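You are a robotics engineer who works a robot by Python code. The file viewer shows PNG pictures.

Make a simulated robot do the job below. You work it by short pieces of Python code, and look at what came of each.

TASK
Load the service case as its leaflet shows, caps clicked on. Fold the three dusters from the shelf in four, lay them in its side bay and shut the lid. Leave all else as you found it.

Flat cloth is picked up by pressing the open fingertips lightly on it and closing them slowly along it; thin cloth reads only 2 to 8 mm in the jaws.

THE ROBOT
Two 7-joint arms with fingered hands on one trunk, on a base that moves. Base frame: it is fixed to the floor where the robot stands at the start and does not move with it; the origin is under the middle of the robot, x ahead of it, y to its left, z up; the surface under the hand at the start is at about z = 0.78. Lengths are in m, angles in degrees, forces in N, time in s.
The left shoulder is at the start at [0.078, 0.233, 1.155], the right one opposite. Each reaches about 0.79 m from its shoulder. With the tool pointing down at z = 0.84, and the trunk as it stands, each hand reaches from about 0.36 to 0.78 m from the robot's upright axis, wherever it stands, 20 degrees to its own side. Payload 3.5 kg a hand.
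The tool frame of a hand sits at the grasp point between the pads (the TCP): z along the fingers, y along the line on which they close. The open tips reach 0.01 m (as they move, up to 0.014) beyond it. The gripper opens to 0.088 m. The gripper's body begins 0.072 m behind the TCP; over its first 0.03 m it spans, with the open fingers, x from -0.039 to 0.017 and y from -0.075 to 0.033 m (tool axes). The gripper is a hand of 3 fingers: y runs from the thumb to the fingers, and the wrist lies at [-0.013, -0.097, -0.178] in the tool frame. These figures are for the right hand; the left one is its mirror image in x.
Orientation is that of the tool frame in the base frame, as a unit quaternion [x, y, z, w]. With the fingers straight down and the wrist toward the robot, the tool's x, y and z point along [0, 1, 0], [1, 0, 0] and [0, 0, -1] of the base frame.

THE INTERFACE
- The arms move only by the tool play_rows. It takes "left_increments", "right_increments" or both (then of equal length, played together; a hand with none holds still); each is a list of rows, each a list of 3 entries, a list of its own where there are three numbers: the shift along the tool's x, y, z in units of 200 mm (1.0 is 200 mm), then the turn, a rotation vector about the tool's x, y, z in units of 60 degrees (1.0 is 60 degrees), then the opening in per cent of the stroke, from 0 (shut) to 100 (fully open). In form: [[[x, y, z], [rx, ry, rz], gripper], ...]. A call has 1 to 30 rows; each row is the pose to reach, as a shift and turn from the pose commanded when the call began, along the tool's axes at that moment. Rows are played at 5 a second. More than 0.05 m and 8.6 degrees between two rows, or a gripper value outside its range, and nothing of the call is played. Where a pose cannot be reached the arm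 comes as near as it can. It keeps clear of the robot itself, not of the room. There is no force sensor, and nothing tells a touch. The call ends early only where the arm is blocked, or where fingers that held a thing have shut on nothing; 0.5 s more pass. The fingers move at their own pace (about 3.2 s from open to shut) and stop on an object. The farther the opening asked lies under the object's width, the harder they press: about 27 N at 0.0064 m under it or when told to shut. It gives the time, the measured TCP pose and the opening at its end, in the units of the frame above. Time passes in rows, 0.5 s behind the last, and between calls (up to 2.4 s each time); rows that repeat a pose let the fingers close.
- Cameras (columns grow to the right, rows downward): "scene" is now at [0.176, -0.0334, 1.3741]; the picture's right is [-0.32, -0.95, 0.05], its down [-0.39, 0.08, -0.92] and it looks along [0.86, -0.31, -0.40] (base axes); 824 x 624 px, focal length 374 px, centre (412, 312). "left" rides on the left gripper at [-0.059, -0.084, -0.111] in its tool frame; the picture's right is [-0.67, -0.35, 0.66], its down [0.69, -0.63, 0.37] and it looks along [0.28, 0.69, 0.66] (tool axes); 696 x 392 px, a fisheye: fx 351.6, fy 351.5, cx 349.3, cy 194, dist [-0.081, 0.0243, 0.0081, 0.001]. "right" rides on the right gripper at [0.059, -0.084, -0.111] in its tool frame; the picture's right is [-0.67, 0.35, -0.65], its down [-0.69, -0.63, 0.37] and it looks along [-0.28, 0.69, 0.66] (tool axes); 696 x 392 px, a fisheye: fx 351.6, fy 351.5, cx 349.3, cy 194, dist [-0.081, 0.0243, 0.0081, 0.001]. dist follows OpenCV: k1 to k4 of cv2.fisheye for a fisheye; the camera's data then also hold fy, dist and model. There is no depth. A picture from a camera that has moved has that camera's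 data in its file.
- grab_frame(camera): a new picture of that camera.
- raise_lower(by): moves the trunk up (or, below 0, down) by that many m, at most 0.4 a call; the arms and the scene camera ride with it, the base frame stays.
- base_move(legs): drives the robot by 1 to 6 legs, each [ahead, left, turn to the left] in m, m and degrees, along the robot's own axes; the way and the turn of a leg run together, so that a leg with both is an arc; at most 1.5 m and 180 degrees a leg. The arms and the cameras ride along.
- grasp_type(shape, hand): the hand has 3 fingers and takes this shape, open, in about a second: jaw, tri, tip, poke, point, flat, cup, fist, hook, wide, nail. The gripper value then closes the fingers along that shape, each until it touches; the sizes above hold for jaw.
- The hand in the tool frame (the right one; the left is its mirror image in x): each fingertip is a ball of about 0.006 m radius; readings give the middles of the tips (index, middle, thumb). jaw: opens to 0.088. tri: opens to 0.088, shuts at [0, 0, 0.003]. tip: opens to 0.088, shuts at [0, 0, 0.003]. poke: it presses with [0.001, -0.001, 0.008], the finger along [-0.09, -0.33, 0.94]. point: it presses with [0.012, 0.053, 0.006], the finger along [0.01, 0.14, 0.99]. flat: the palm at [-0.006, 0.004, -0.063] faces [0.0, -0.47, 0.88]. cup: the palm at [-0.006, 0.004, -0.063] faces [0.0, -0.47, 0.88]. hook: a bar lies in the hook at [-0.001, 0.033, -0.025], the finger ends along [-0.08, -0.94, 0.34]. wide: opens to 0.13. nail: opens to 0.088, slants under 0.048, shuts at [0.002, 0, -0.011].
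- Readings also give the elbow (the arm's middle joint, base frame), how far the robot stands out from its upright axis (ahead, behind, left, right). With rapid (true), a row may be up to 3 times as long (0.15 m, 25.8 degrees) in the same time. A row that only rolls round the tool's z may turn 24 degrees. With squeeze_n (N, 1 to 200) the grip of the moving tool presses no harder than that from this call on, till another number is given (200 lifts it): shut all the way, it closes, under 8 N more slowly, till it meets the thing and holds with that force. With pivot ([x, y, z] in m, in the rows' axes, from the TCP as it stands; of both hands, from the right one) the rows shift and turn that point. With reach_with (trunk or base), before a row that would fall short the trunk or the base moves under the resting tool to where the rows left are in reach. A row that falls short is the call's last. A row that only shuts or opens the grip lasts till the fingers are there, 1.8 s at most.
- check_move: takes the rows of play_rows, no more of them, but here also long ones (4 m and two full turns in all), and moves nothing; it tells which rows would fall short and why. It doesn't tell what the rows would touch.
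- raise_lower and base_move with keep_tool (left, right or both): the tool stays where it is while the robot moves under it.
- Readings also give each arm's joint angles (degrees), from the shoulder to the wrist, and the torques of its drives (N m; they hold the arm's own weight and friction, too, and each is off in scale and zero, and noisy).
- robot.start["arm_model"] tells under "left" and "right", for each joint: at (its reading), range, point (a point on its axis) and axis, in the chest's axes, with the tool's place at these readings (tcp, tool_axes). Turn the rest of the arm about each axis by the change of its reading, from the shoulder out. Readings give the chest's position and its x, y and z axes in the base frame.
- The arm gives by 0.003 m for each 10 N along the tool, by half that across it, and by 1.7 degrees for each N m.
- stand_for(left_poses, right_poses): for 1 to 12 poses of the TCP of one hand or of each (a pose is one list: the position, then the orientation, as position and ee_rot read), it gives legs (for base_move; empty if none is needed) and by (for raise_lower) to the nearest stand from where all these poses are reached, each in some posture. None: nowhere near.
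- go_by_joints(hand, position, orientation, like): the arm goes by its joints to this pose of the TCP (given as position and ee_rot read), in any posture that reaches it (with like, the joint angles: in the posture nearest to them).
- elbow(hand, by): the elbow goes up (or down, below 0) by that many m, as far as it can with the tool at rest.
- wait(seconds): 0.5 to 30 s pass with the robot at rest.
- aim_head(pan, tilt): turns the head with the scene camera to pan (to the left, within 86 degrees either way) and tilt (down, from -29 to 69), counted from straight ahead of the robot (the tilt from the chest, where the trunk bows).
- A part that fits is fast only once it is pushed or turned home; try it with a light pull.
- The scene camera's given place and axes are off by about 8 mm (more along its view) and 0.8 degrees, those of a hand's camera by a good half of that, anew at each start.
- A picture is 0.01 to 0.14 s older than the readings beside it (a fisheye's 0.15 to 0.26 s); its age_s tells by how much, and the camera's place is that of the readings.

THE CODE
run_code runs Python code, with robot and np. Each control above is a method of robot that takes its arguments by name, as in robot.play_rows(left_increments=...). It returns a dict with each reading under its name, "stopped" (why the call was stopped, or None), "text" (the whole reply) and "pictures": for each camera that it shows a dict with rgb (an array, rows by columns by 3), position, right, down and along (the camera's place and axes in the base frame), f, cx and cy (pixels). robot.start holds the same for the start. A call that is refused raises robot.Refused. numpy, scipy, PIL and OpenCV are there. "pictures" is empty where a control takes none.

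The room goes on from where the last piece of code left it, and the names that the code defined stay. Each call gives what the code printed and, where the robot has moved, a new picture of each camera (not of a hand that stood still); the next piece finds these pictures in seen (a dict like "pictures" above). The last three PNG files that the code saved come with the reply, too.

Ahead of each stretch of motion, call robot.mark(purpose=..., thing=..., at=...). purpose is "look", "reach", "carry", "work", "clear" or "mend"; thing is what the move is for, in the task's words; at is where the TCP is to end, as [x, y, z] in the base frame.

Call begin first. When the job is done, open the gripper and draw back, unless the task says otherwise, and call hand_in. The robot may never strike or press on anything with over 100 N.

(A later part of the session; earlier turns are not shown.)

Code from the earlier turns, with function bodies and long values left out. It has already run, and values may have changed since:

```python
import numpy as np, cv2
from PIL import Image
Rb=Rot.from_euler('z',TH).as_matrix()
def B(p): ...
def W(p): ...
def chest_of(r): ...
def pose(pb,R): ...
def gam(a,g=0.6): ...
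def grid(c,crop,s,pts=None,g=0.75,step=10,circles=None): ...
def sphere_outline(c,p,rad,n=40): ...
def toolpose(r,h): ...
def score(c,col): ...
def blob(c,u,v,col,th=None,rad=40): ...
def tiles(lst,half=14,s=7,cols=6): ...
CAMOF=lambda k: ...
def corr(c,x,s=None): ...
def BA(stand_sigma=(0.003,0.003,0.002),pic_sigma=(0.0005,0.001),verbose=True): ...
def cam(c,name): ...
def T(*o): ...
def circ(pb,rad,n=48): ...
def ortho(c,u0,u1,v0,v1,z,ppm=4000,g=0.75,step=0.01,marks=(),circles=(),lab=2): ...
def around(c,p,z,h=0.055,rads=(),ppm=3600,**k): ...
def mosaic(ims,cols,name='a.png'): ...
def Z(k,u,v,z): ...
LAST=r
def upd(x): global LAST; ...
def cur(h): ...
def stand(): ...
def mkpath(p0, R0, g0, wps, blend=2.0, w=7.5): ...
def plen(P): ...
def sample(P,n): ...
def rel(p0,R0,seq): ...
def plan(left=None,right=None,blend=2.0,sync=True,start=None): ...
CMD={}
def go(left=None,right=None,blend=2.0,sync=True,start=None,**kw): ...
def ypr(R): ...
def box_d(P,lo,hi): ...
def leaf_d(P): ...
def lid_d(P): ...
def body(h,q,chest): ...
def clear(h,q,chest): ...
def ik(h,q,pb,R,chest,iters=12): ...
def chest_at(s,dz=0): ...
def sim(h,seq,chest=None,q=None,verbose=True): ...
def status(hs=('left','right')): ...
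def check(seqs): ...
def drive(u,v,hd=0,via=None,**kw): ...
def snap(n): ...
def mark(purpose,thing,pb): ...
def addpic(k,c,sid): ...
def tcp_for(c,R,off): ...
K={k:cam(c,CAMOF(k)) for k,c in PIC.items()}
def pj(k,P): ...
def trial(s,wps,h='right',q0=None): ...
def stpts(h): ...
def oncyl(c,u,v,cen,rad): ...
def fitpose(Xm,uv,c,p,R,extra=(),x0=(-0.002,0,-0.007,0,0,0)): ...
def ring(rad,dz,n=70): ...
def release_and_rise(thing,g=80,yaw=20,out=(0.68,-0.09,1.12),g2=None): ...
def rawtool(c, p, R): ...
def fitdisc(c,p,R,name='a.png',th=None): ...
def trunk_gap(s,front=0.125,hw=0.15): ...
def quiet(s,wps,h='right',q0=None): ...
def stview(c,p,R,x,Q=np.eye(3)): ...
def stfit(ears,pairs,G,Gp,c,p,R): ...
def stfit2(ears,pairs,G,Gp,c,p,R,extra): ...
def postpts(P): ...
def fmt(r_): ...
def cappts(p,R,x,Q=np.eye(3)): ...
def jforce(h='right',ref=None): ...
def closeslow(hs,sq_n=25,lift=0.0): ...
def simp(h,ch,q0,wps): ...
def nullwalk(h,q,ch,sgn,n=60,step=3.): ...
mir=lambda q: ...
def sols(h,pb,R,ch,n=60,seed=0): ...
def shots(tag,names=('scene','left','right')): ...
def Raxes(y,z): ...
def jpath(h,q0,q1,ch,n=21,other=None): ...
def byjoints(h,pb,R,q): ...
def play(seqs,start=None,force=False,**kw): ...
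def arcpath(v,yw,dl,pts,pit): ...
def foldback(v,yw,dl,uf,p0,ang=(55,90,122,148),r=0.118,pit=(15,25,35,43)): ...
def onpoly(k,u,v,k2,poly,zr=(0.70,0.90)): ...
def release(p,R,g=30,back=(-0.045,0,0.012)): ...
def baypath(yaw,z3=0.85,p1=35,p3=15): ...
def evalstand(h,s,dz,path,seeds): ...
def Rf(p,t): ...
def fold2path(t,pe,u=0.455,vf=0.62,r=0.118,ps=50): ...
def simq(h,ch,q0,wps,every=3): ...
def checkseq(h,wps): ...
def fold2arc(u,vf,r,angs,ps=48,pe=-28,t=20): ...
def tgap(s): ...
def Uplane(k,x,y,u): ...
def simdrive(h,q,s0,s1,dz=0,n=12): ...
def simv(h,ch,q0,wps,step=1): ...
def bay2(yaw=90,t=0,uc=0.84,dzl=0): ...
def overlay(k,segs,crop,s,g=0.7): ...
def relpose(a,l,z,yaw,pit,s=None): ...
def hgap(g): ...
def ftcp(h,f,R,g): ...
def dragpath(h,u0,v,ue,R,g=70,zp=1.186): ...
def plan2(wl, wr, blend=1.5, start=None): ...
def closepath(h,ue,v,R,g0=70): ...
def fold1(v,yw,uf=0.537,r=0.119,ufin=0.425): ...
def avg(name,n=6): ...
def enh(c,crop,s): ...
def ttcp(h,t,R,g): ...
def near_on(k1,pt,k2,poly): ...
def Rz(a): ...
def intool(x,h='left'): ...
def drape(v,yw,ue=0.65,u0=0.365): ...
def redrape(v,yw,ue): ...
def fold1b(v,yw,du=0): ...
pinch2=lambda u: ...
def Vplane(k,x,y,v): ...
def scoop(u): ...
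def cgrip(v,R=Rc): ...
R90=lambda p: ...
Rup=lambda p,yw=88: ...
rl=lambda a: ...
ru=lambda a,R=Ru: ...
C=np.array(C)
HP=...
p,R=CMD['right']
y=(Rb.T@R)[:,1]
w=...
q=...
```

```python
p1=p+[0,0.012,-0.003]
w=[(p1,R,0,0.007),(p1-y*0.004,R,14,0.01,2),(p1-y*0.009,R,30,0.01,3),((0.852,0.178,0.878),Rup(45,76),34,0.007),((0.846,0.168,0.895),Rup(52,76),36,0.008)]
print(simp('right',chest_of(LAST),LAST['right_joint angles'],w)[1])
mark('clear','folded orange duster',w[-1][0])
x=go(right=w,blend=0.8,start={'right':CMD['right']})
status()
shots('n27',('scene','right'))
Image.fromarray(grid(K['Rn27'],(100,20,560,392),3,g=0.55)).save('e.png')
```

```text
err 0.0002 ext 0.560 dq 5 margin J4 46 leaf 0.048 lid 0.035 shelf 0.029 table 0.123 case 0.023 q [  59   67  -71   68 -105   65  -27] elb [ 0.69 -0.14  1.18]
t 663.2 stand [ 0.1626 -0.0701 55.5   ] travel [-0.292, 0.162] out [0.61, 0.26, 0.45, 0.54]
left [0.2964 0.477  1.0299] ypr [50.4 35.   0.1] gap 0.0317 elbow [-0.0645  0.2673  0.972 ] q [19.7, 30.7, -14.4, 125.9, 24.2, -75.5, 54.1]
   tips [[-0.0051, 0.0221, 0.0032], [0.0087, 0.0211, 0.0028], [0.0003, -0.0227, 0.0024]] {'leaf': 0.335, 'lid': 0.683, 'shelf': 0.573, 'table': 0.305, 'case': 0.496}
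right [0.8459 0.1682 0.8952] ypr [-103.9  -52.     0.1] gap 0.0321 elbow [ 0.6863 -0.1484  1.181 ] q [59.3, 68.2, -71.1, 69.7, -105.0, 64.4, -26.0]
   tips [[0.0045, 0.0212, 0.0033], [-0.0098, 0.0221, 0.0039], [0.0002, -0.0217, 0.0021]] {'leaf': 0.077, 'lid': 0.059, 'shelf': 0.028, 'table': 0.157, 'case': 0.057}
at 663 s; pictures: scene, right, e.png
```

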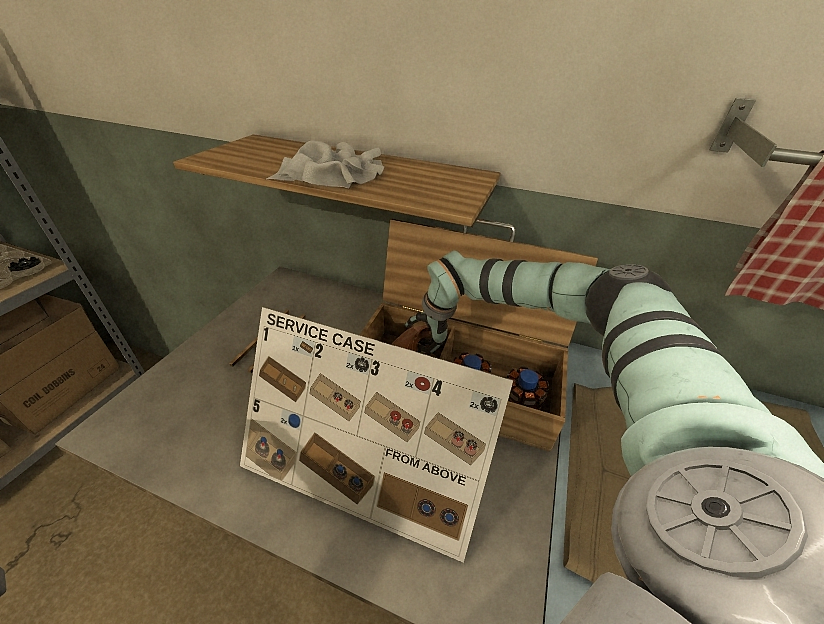

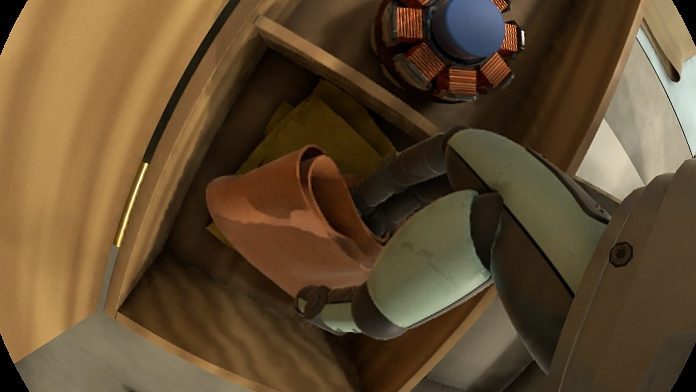

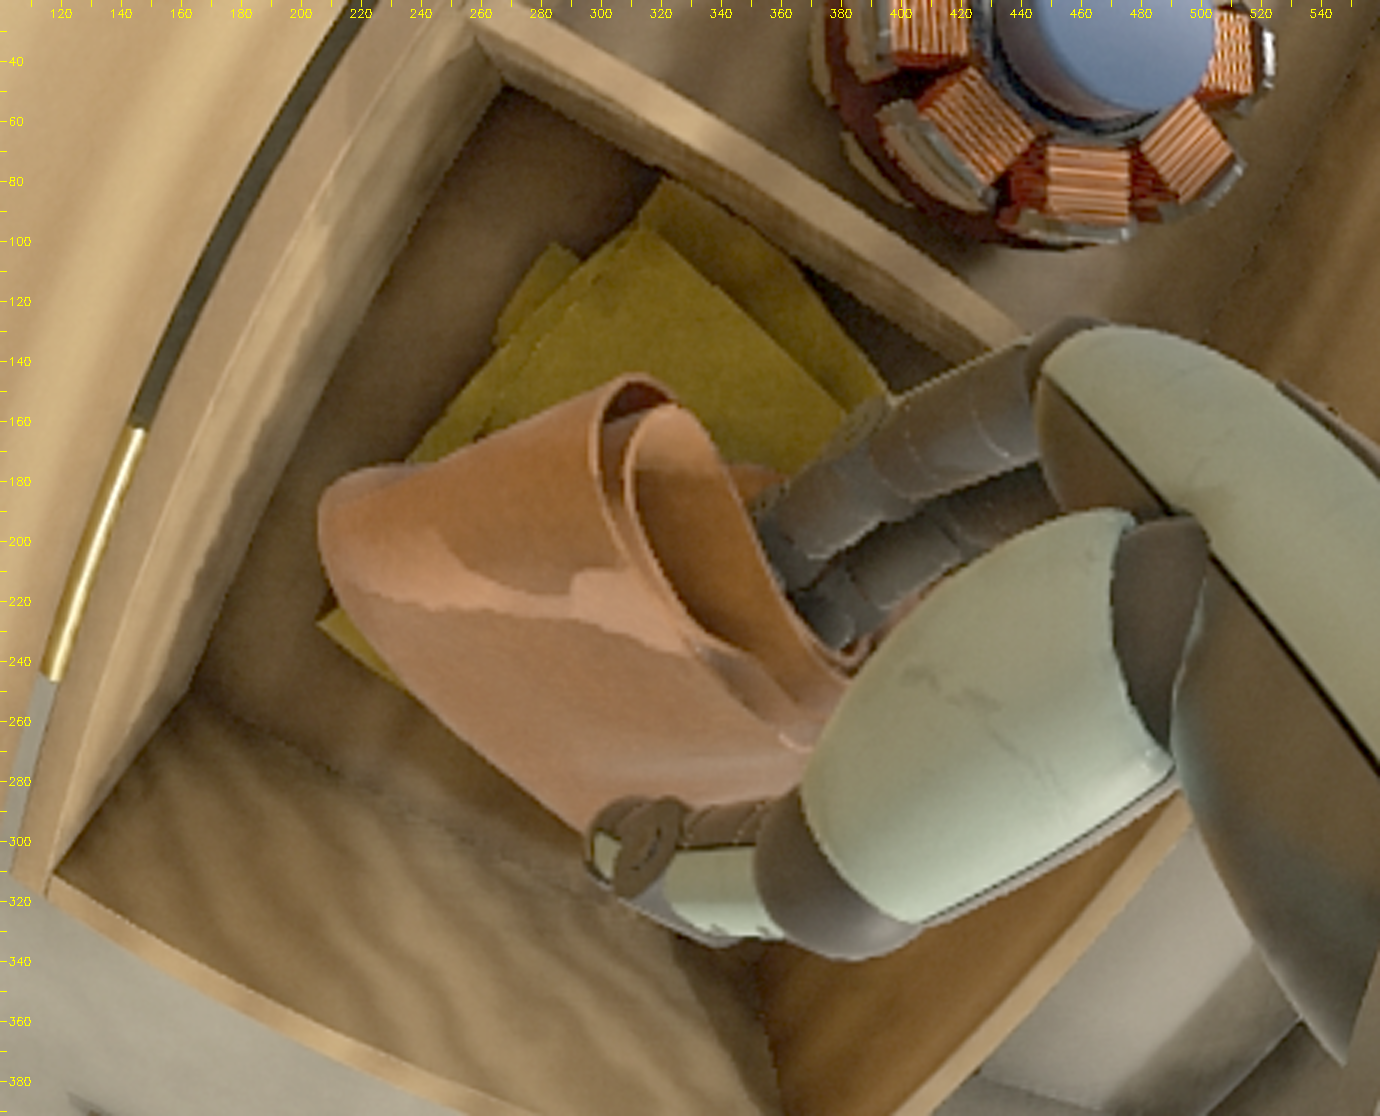

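```python
for px in [(345,175),(358,177),(405,213),(382,240)]:
    print(px,[np.round(Z('Rn27',*px,z),3) for z in (0.805,0.82,0.85,0.88)])
print(B(np.array(K['Rn27']['position'])))
Image.fromarray(grid(K['Rn27'],(290,130,450,280),7,g=0.4)).save('d.png')
Image.fromarray(grid(K['Cn27'],(380,300,460,370),12,g=0.45)).save('e.png')
```

```text
(345, 175) [array([0.842, 0.144, 0.805]), array([0.845, 0.142, 0.82 ]), array([0.852, 0.138, 0.85 ]), array([0.859, 0.134, 0.88 ])]
(358, 177) [array([0.834, 0.141, 0.805]), array([0.838, 0.139, 0.82 ]), array([0.845, 0.136, 0.85 ]), array([0.853, 0.132, 0.88 ])]
(405, 213) [array([0.79 , 0.145, 0.805]), array([0.797, 0.143, 0.82 ]), array([0.811, 0.139, 0.85 ]), array([0.824, 0.135, 0.88 ])]
(382, 240) [array([0.793, 0.17 , 0.805]), array([0.8  , 0.166, 0.82 ]), array([0.813, 0.159, 0.85 ]), array([0.826, 0.152, 0.88 ])]
[0.8932 0.115  1.031 ]
at 663 s; pictures: d.png, e.png
```

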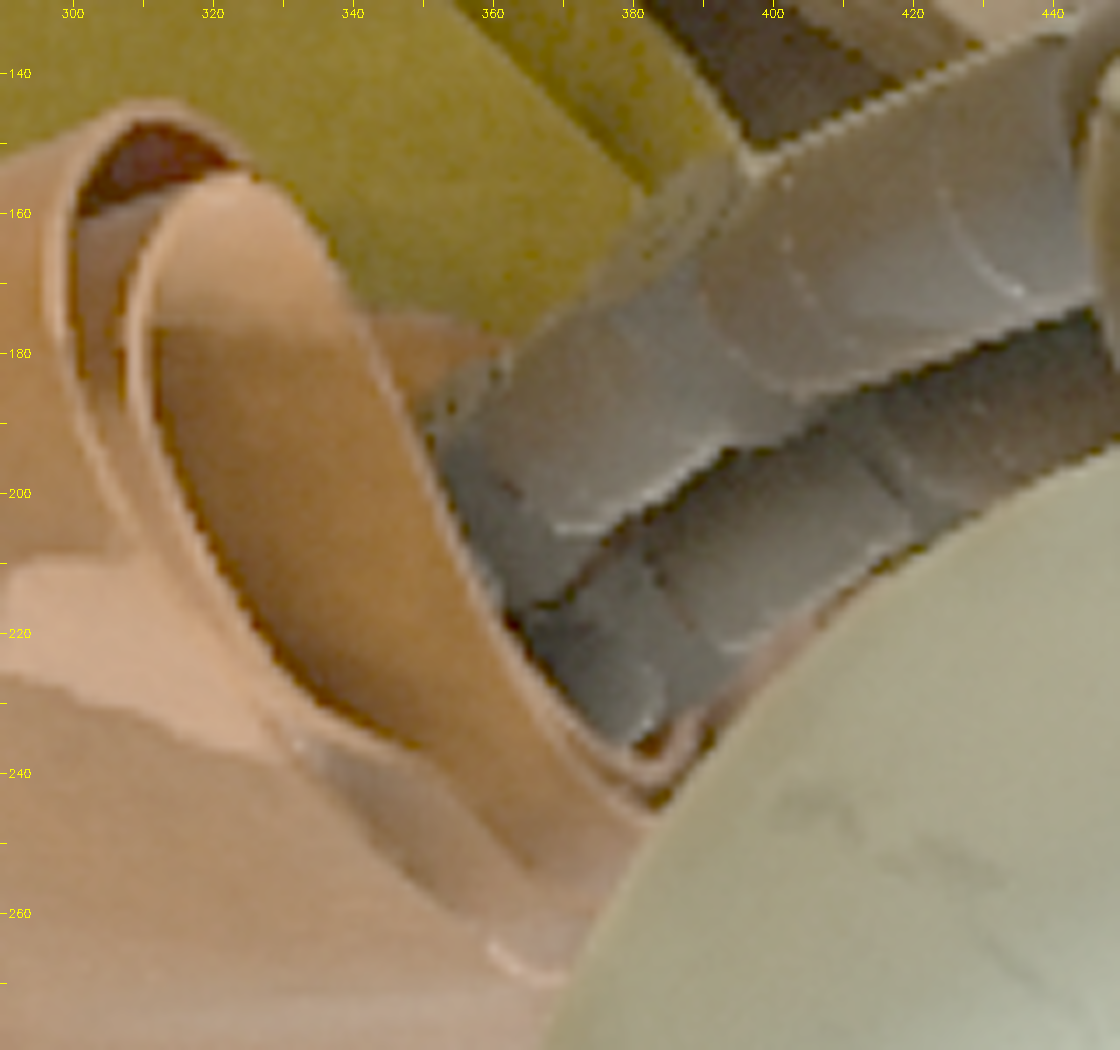

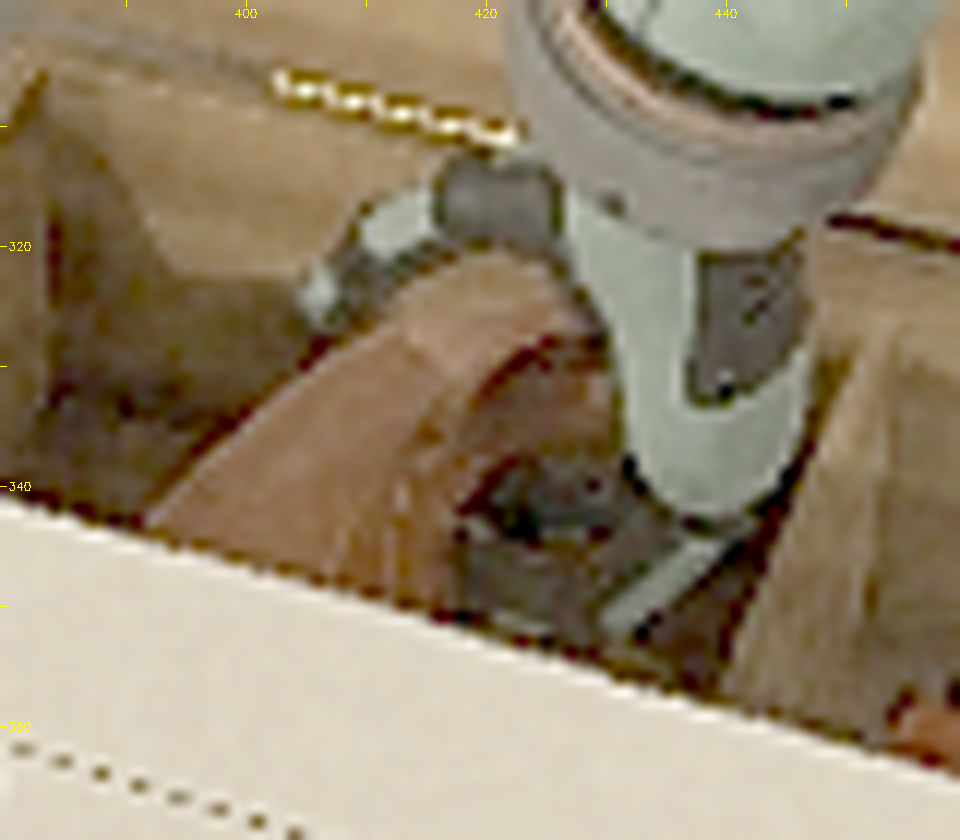

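```python
p,R=CMD['right'];M=Rb.T@R;y=M[:,1];z=M[:,2]
w=[(p+y*0.014+z*0.004,R,0,0.01,6),(None,None,0,0.01,2)]
print(np.round(w[0][0],3),simp('right',chest_of(LAST),LAST['right_joint angles'],w)[1])
mark('mend','folded orange duster',w[0][0])
x=go(right=w,blend=0.6,start={'right':CMD['right']})
status()
shots('n28',('scene','right'))
Image.fromarray(grid(K['Rn28'],(180,100,460,360),4,g=0.5)).save('d.png')
```

```text
[0.845 0.163 0.882] err 0.0000 ext 0.519 dq 0 margin J5 59 leaf 0.069 lid 0.053 shelf 0.029 table 0.142 case 0.042 q [  58   67  -71   68 -105   63  -27] elb [ 0.69 -0.15  1.17]
t 665.5 stand [ 0.1626 -0.0701 55.5   ] travel [-0.292, 0.162] out [0.6, 0.26, 0.45, 0.54]
left [0.2963 0.4769 1.03  ] ypr [50.4 35.   0.1] gap 0.0317 elbow [-0.0645  0.2673  0.972 ] q [19.7, 30.7, -14.4, 125.9, 24.2, -75.5, 54.1]
   tips [[-0.0051, 0.0221, 0.0032], [0.0087, 0.0211, 0.0028], [0.0003, -0.0227, 0.0024]] {'leaf': 0.335, 'lid': 0.683, 'shelf': 0.573, 'table': 0.305, 'case': 0.496}
right [0.8449 0.1624 0.8814] ypr [-103.9  -52.     0.1] gap 0.0 elbow [ 0.6855 -0.1505  1.175 ] q [57.7, 67.8, -71.0, 69.4, -104.9, 62.7, -25.8]
   tips [[0.0062, 0.0033, 0.0038], [-0.0097, 0.0018, 0.0034], [0.001, -0.0089, 0.0034]] {'leaf': 0.07, 'lid': 0.056, 'shelf': 0.041, 'table': 0.144, 'case': 0.044}
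at 666 s; pictures: scene, right, d.png
```

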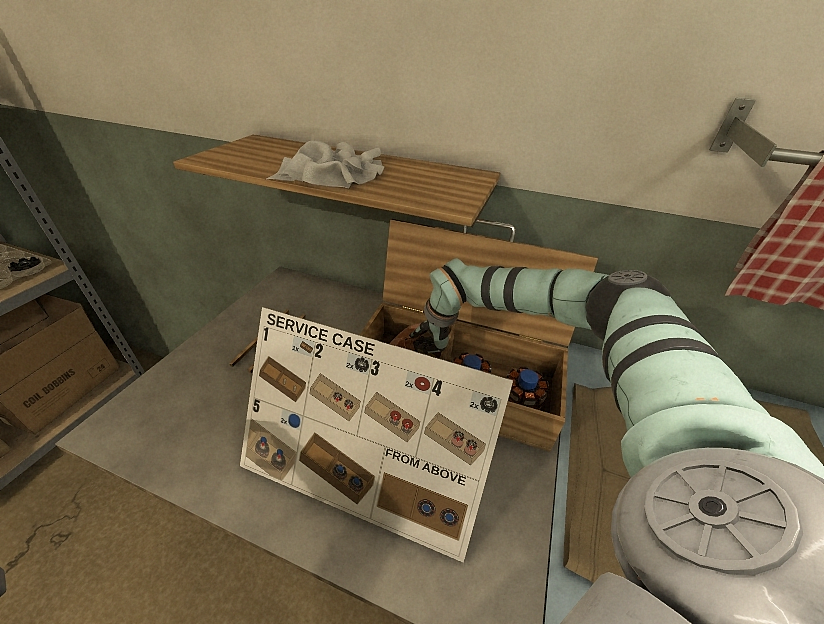

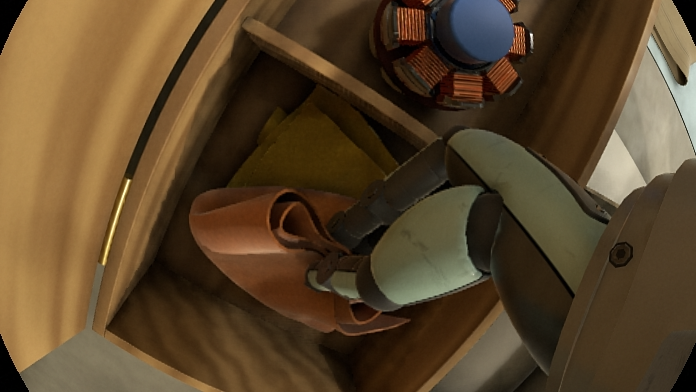

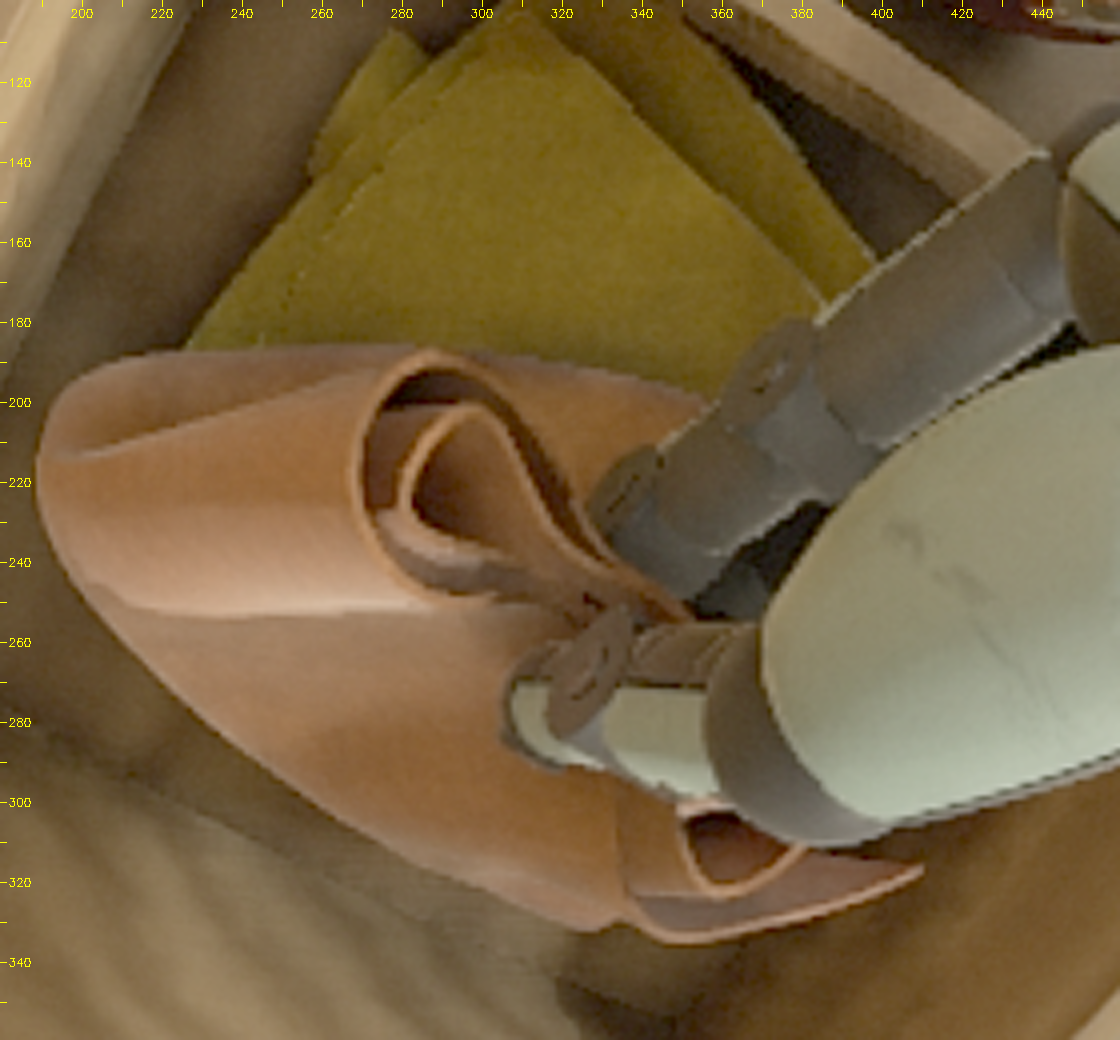

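```python
ch=chest_of(LAST);q=LAST['right_joint angles']
Ra=ru(82,Rup(76,84));Rb2=ru(58,Rup(70,70))
for R in (Ra,Rb2): print(np.round(Rb.T@R,2))
w1=[((0.842,0.16,0.92),ru(30,Rup(66,80)),0,0.012),((0.835,0.165,0.952),Ra,0,0.012)]
w2=[((0.822,0.168,0.915),Ra,0,0.010),((0.842,0.172,0.885),ru(72,Rup(73,77)),0,0.009),((0.864,0.172,0.866),Rb2,0,0.009)]
for k in w1+w2:
    q,t=simp('right',ch,q,[k]);print(k[0],t)
    M=Rb.T@k[1];print('    hand',np.round(np.array(k[0])+HP@M.T,3).tolist());print('    cloth',np.round(np.array(k[0])+C@M.T,3).tolist())
```

```text
[[ 0.22  0.91 -0.35]
 [ 0.69  0.11  0.71]
 [ 0.69 -0.4  -0.6 ]]
[[ 0.72  0.68 -0.1 ]
 [ 0.43 -0.34  0.84]
 [ 0.54 -0.65 -0.54]]
(0.842, 0.16, 0.92) err 0.0002 ext 0.513 dq 6 margin J5 59 leaf 0.071 lid 0.057 shelf 0.038 table 0.145 case 0.045 q [  52   76  -67   79 -102   46  -52] elb [ 0.69 -0.2   1.19]
    hand [[0.862, 0.106, 0.902], [0.844, 0.093, 0.901], [0.832, 0.076, 0.918], [0.876, 0.087, 0.932], [0.826, 0.049, 0.929], [0.878, 0.063, 0.945], [0.844, 0.13, 0.906]]
    cloth [[0.901, 0.154, 0.934], [0.876, 0.233, 0.841], [0.757, 0.205, 0.882], [0.785, 0.127, 0.908], [0.801, 0.113, 0.909]]
(0.835, 0.165, 0.952) err 0.0001 ext 0.489 dq 7 margin J5 59 leaf 0.083 lid 0.088 shelf 0.039 table 0.166 case 0.066 q [ 50  80 -66  83 -99  27 -97] elb [ 0.68 -0.22  1.2 ]
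    hand [[0.89, 0.141, 0.958], [0.889, 0.121, 0.951], [0.884, 0.097, 0.962], [0.894, 0.129, 0.994], [0.892, 0.07, 0.972], [0.904, 0.109, 1.011], [0.863, 0.147, 0.947]]
    cloth [[0.865, 0.194, 0.996], [0.85, 0.259, 0.891], [0.778, 0.154, 0.866], [0.829, 0.107, 0.918], [0.847, 0.106, 0.93]]
(0.822, 0.168, 0.915) err 0.0002 ext 0.479 dq 2 margin J5 58 leaf 0.067 lid 0.089 shelf 0.046 table 0.157 case 0.057 q [  48   77  -67   83 -106   23  -90] elb [ 0.68 -0.21  1.18]
    hand [[0.877, 0.144, 0.921], [0.876, 0.124, 0.914], [0.871, 0.1, 0.925], [0.881, 0.132, 0.957], [0.879, 0.073, 0.935], [0.891, 0.112, 0.974], [0.85, 0.15, 0.91]]
    cloth [[0.852, 0.197, 0.959], [0.837, 0.262, 0.854], [0.765, 0.157, 0.829], [0.816, 0.11, 0.881], [0.834, 0.109, 0.893]]
(0.842, 0.172, 0.885) err 0.0002 ext 0.497 dq 4 margin J5 49 leaf 0.055 lid 0.072 shelf 0.077 table 0.129 case 0.029 q [  47   72  -67   76 -115   29  -72] elb [ 0.68 -0.19  1.16]
    hand [[0.89, 0.136, 0.885], [0.883, 0.116, 0.878], [0.874, 0.094, 0.891], [0.896, 0.123, 0.921], [0.877, 0.066, 0.901], [0.903, 0.101, 0.937], [0.864, 0.147, 0.877]]
    cloth [[0.883, 0.193, 0.924], [0.87, 0.26, 0.819], [0.773, 0.175, 0.807], [0.818, 0.117, 0.854], [0.837, 0.112, 0.864]]
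(0.864, 0.172, 0.866) err 0.0001 ext 0.515 dq 4 margin J5 46 leaf 0.048 lid 0.056 shelf 0.089 table 0.110 case 0.010 q [  48   67  -66   70 -118   36  -57] elb [ 0.68 -0.17  1.14]
    hand [[0.899, 0.123, 0.858], [0.885, 0.106, 0.853], [0.872, 0.088, 0.867], [0.906, 0.108, 0.893], [0.868, 0.06, 0.878], [0.909, 0.085, 0.908], [0.876, 0.143, 0.855]]
    cloth [[0.915, 0.178, 0.897], [0.906, 0.25, 0.795], [0.787, 0.198, 0.801], [0.82, 0.127, 0.84], [0.838, 0.117, 0.847]]
at 666 s; pictures: none, as the robot has not moved
```

```python
x=go(right=w1,blend=1.5,start={'right':CMD['right']})
status()
shots('n29',('scene','right'))
Image.fromarray(grid(K['Cn29'],(360,260,500,370),7,g=0.55)).save('d.png')
Image.fromarray(grid(K['Rn29'],(160,80,540,392),3,g=0.55)).save('e.png')
```

```text
t 669.4 stand [ 0.1626 -0.0701 55.5   ] travel [-0.292, 0.162] out [0.59, 0.26, 0.45, 0.58]
left [0.2964 0.4767 1.03  ] ypr [50.4 35.   0.1] gap 0.0317 elbow [-0.0645  0.2673  0.972 ] q [19.7, 30.7, -14.4, 125.8, 24.2, -75.5, 54.1]
   tips [[-0.0051, 0.0221, 0.0032], [0.0087, 0.0211, 0.0028], [0.0003, -0.0227, 0.0024]] {'leaf': 0.335, 'lid': 0.683, 'shelf': 0.573, 'table': 0.305, 'case': 0.496}
right [0.8356 0.1649 0.9524] ypr [  6.9 -23.5  48.9] gap 0.0 elbow [ 0.6837 -0.2199  1.202 ] q [49.6, 81.1, -65.6, 84.1, -99.6, 27.1, -96.2]
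   tips [[0.0062, 0.0033, 0.0038], [-0.0089, -0.0009, 0.0042], [0.0017, -0.009, 0.0028]] {'leaf': 0.092, 'lid': 0.091, 'shelf': 0.044, 'table': 0.197, 'case': 0.097}
at 670 s; pictures: scene, right, d.png, e.png
```

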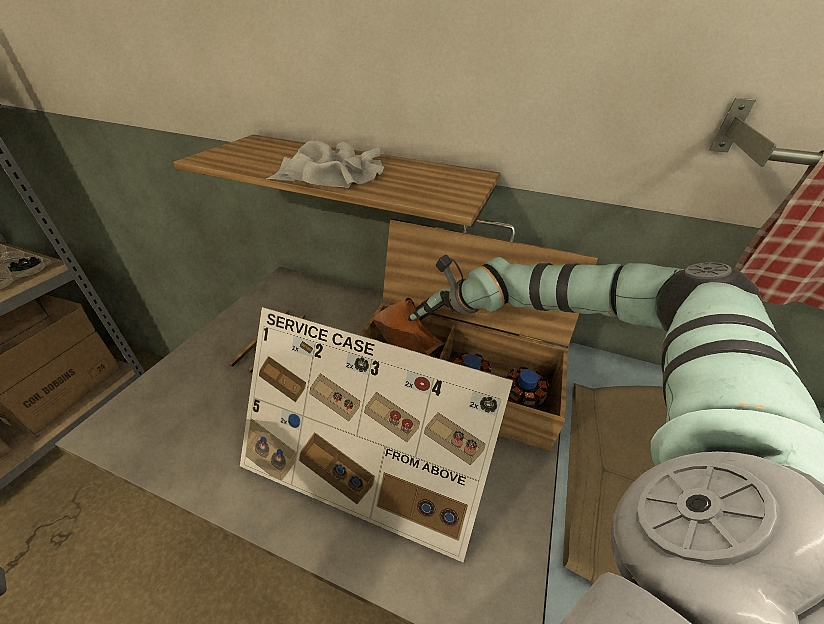

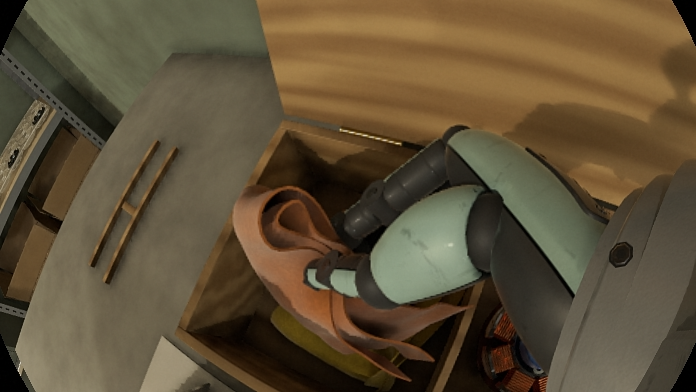

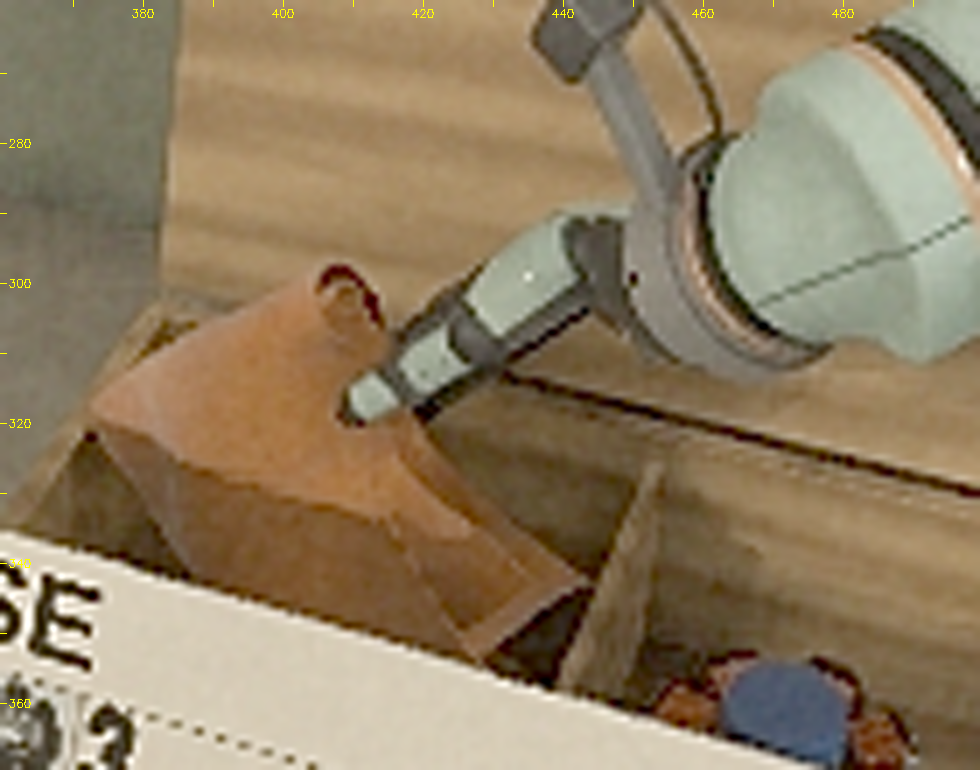

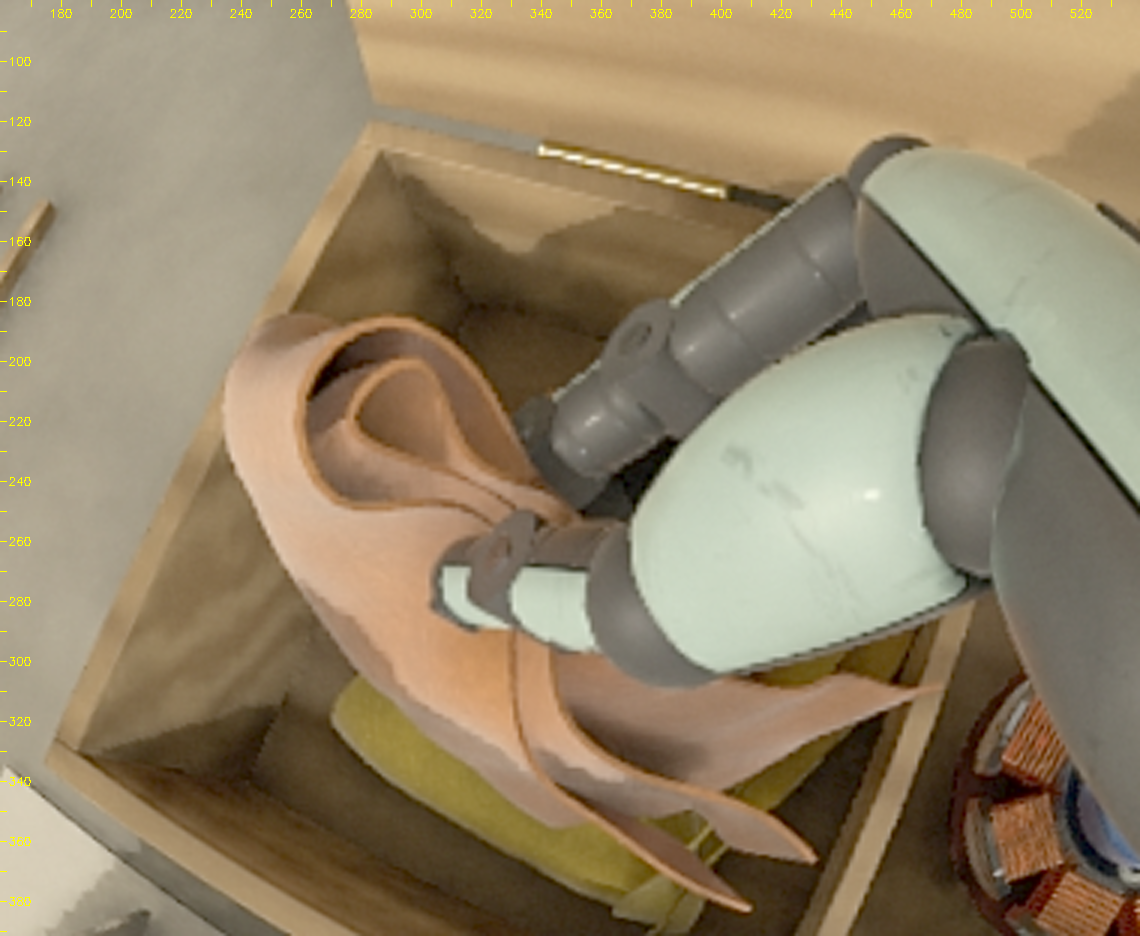

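```python
C2=[]
for nm,a,b in [('fold near',(408,298),(288,186)),('fold far',(372,317),(238,205)),('L1',(428,353),(410,383)),('L2',(436,342),(432,366)),('L3',(444,343),(474,309))]:
    p,e=T(('Cn29',*a),('Rn29',*b));C2.append(intool(p,'right'));print(nm,p,e,C2[-1])
for z in (0.83,0.85,0.87): print(z,np.round(Z('Rn29',345,355,z),3),np.round(Z('Rn29',390,341,z),3))
print(B(np.array(K['Rn29']['position'])))
```

```text
fold near [0.8516 0.1851 0.982 ] [0.0018 0.0018] [ 0.0379  0.005  -0.009 ]
fold far [0.8551 0.2692 0.8997] [0.0041 0.0041] [0.0397 0.0504 0.0996]
L1 [0.7927 0.1159 0.9051] [0.0032 0.0032] [-0.0759 -0.0257  0.0085]
L2 [0.8068 0.1073 0.9267] [0.0009 0.0009] [-0.0638 -0.0224 -0.0156]
L3 [0.8437 0.0969 0.8952] [0.0024 0.0024] [-0.0846  0.0226 -0.0171]
0.83 [0.788 0.167 0.83 ] [0.811 0.14  0.83 ]
0.85 [0.79  0.163 0.85 ] [0.811 0.138 0.85 ]
0.87 [0.791 0.159 0.87 ] [0.811 0.136 0.87 ]
[0.8126 0.1131 1.0947]
at 670 s; pictures: none, as the robot has not moved
```

```python
C2=np.array(C2[:5]+[intool((0.79,0.163,0.85),'right')])
ch=chest_of(LAST);q=LAST['right_joint angles']
Rb2=ru(52,Rup(64,70))
w2=[((0.824,0.176,0.94),Rz(-16)@Ra,0,0.008),((0.824,0.177,0.915),Rz(-16)@Ra,0,0.008),((0.843,0.178,0.890),ru(68,Rup(70,70)),0,0.008),((0.864,0.180,0.870),Rb2,0,0.008)]
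for k in w2:
    q,t=simp('right',ch,q,[k]);print(k[0],t)
    M=Rb.T@k[1];print('    hand',np.round(np.array(k[0])+HP@M.T,3).tolist());print('    cloth',np.round(np.array(k[0])+C2@M.T,3).tolist())
checkseq('right',w2)
```

```text
(0.824, 0.176, 0.94) err 0.0001 ext 0.472 dq 16 margin J5 21 leaf 0.048 lid 0.094 shelf 0.046 table 0.182 case 0.082 q [  48   78  -64   92 -143   39  -50] elb [ 0.68 -0.21  1.19]
    hand [[0.87, 0.138, 0.946], [0.864, 0.118, 0.939], [0.852, 0.097, 0.95], [0.871, 0.125, 0.982], [0.853, 0.069, 0.96], [0.875, 0.103, 0.999], [0.846, 0.151, 0.935]]
    cloth [[0.845, 0.191, 0.97], [0.871, 0.271, 0.887], [0.769, 0.14, 0.893], [0.781, 0.128, 0.914], [0.813, 0.108, 0.883], [0.78, 0.186, 0.837]]
(0.824, 0.177, 0.915) err 0.0001 ext 0.458 dq 1 margin J5 18 leaf 0.042 lid 0.108 shelf 0.071 table 0.157 case 0.057 q [  46   75  -64   89 -146   37  -48] elb [ 0.68 -0.21  1.17]
    hand [[0.87, 0.139, 0.921], [0.864, 0.119, 0.914], [0.852, 0.098, 0.925], [0.871, 0.126, 0.957], [0.853, 0.07, 0.935], [0.875, 0.104, 0.974], [0.846, 0.152, 0.91]]
    cloth [[0.845, 0.192, 0.945], [0.871, 0.272, 0.862], [0.769, 0.141, 0.868], [0.781, 0.129, 0.889], [0.813, 0.109, 0.858], [0.78, 0.187, 0.812]]
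(0.843, 0.178, 0.89) err 0.0001 ext 0.491 dq 5 margin J5 19 leaf 0.043 lid 0.082 shelf 0.078 table 0.137 case 0.037 q [  49   71  -66   79 -127   39  -56] elb [ 0.68 -0.18  1.16]
    hand [[0.884, 0.134, 0.889], [0.874, 0.115, 0.883], [0.861, 0.096, 0.897], [0.89, 0.121, 0.924], [0.86, 0.069, 0.908], [0.894, 0.099, 0.941], [0.86, 0.15, 0.882]]
    cloth [[0.871, 0.19, 0.915], [0.892, 0.265, 0.826], [0.776, 0.15, 0.855], [0.789, 0.137, 0.875], [0.812, 0.112, 0.838], [0.782, 0.194, 0.797]]
(0.864, 0.18, 0.87) err 0.0001 ext 0.523 dq 3 margin J5 37 leaf 0.050 lid 0.060 shelf 0.074 table 0.121 case 0.021 q [  52   65  -66   66 -116   46  -59] elb [ 0.68 -0.15  1.15]
    hand [[0.894, 0.128, 0.863], [0.879, 0.112, 0.86], [0.865, 0.096, 0.877], [0.903, 0.115, 0.897], [0.861, 0.069, 0.889], [0.906, 0.092, 0.914], [0.872, 0.149, 0.86]]
    cloth [[0.898, 0.186, 0.888], [0.917, 0.254, 0.794], [0.787, 0.167, 0.849], [0.801, 0.151, 0.867], [0.811, 0.122, 0.828], [0.791, 0.209, 0.79]]
every row is in reach
at 670 s; pictures: scene
```

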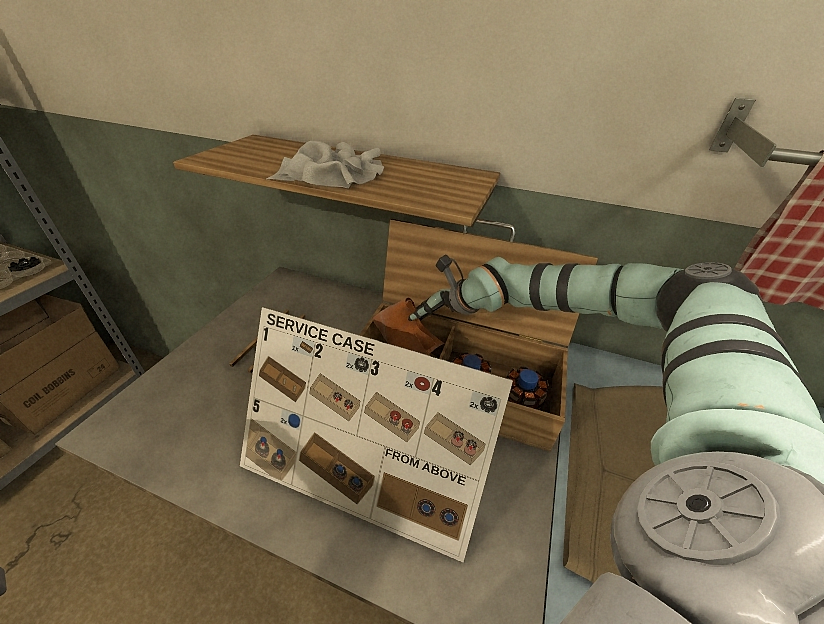

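```python
w2=[((0.820,0.175,0.942),Rz(-14)@Ra,0,0.008),((0.818,0.175,0.912),Rz(-14)@Ra,0,0.008),((0.843,0.178,0.888),ru(68,Rup(70,70)),0,0.008),((0.866,0.180,0.870),Rb2,0,0.008)]
mark('carry','folded orange duster',w2[-1][0])
x=go(right=w2,blend=1.0,start={'right':CMD['right']})
status()
shots('n30',('scene','right'))
Image.fromarray(grid(K['Cn30'],(360,270,500,370),7,g=0.55)).save('d.png')
Image.fromarray(grid(K['Rn30'],(160,80,540,392),3,g=0.55)).save('e.png')
```

```text
t 673.7 stand [ 0.1626 -0.0701 55.5   ] travel [-0.292, 0.162] out [0.62, 0.26, 0.45, 0.54]
left [0.2963 0.4767 1.0301] ypr [50.4 35.   0.1] gap 0.0317 elbow [-0.0636  0.2683  0.97  ] q [20.0, 30.7, -14.2, 126.2, 24.6, -76.1, 54.2]
   tips [[-0.0051, 0.0221, 0.0032], [0.0087, 0.0211, 0.0028], [0.0003, -0.0227, 0.0024]] {'leaf': 0.335, 'lid': 0.683, 'shelf': 0.573, 'table': 0.306, 'case': 0.496}
right [0.8655 0.1802 0.8704] ypr [-36.6 -42.7  36.6] gap 0.0 elbow [ 0.6821 -0.1578  1.151 ] q [52.0, 66.2, -66.4, 68.1, -116.7, 46.3, -57.7]
   tips [[0.0062, 0.0033, 0.0038], [-0.0089, -0.0009, 0.0042], [0.0022, -0.0075, 0.0024]] {'leaf': 0.053, 'lid': 0.061, 'shelf': 0.071, 'table': 0.124, 'case': 0.024}
at 674 s; pictures: scene, right, d.png, e.png
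```

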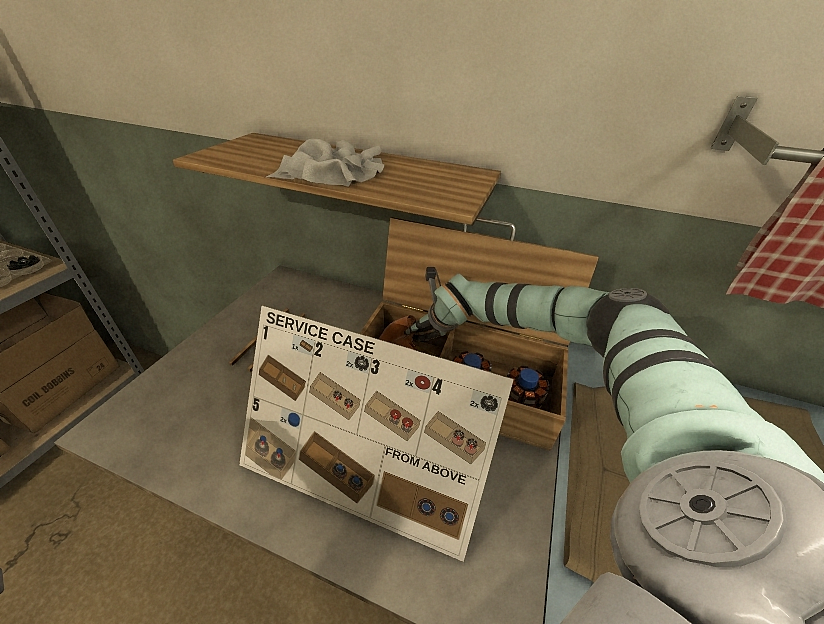

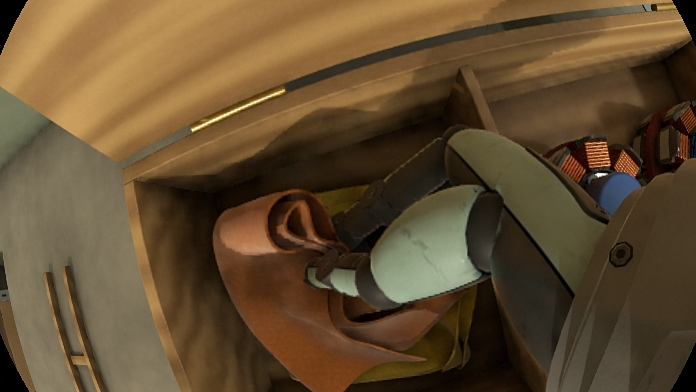

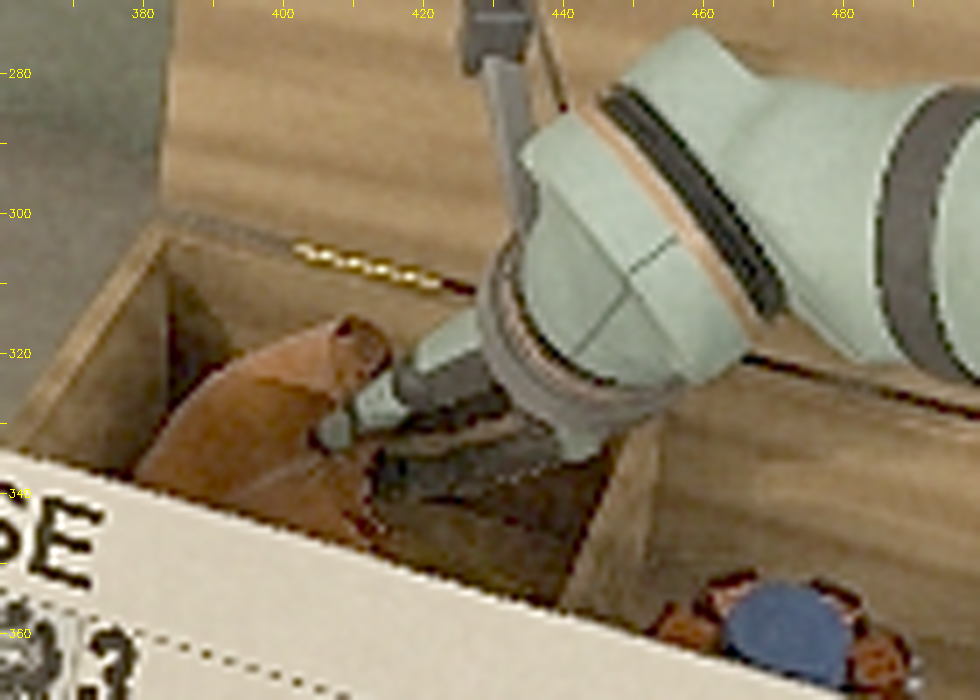

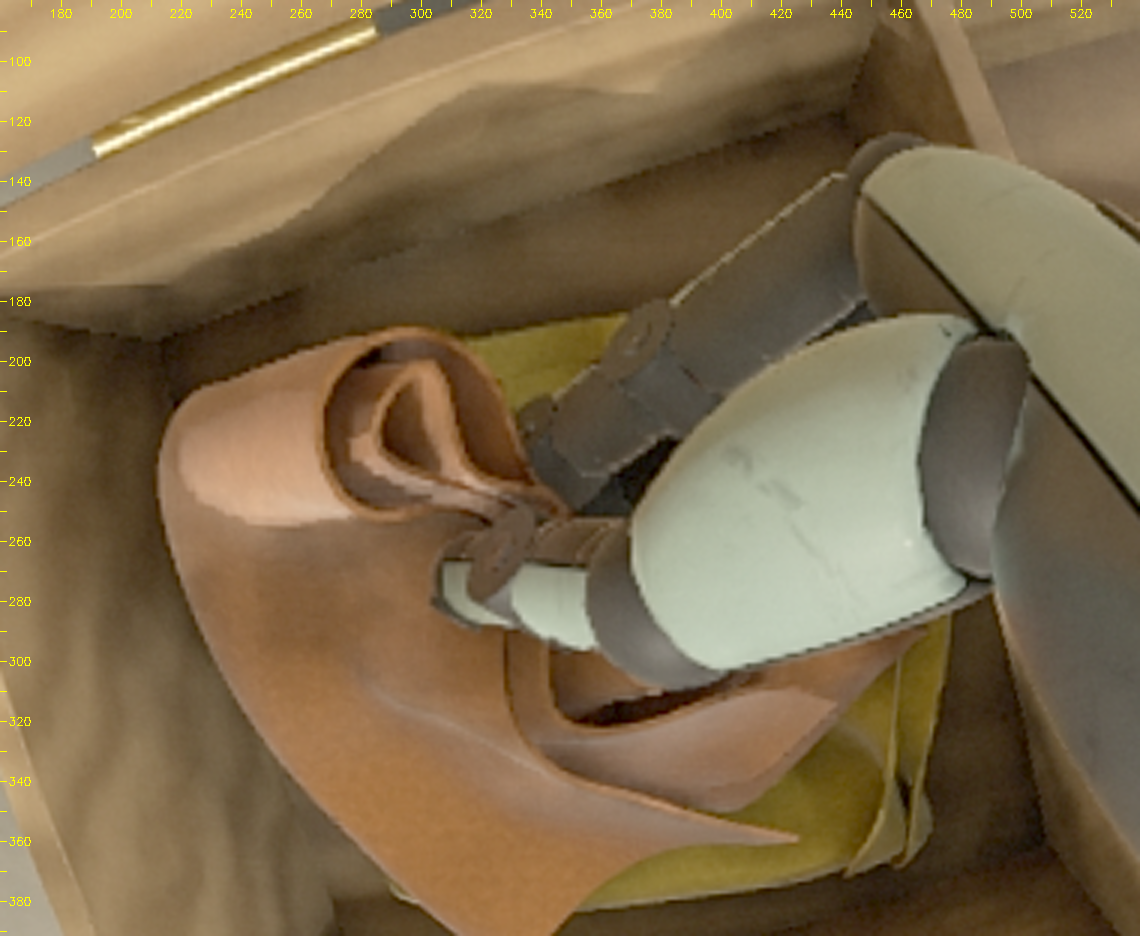

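```python
for px in [(468,290),(438,315),(403,349),(425,359),(380,362),(345,390),(308,390),(215,230),(260,330)]:
    print(px,[np.round(Z('Rn30',*px,z),3) for z in (0.808,0.83,0.85)])
Image.fromarray(ortho(K['Rn30'],0.74,0.94,0.08,0.29,0.81,ppm=4000,g=0.5)).save('d.png')
```

```text
(468, 290) [array([0.82 , 0.117, 0.808]), array([0.825, 0.12 , 0.83 ]), array([0.83 , 0.123, 0.85 ])]
(438, 315) [array([0.81 , 0.139, 0.808]), array([0.817, 0.14 , 0.83 ]), array([0.823, 0.141, 0.85 ])]
(403, 349) [array([0.794, 0.166, 0.808]), array([0.802, 0.164, 0.83 ]), array([0.81 , 0.162, 0.85 ])]
(425, 359) [array([0.783, 0.154, 0.808]), array([0.792, 0.154, 0.83 ]), array([0.801, 0.153, 0.85 ])]
(380, 362) [array([0.789, 0.183, 0.808]), array([0.798, 0.179, 0.83 ]), array([0.806, 0.176, 0.85 ])]
(345, 390) [array([0.773, 0.211, 0.808]), array([0.784, 0.204, 0.83 ]), array([0.793, 0.198, 0.85 ])]
(308, 390) [array([0.778, 0.236, 0.808]), array([0.788, 0.227, 0.83 ]), array([0.797, 0.219, 0.85 ])]
(215, 230) [array([0.902, 0.267, 0.808]), array([0.899, 0.255, 0.83 ]), array([0.896, 0.243, 0.85 ])]
(260, 330) [array([0.828, 0.255, 0.808]), array([0.833, 0.244, 0.83 ]), array([0.837, 0.234, 0.85 ])]
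at 674 s; pictures: d.png
```

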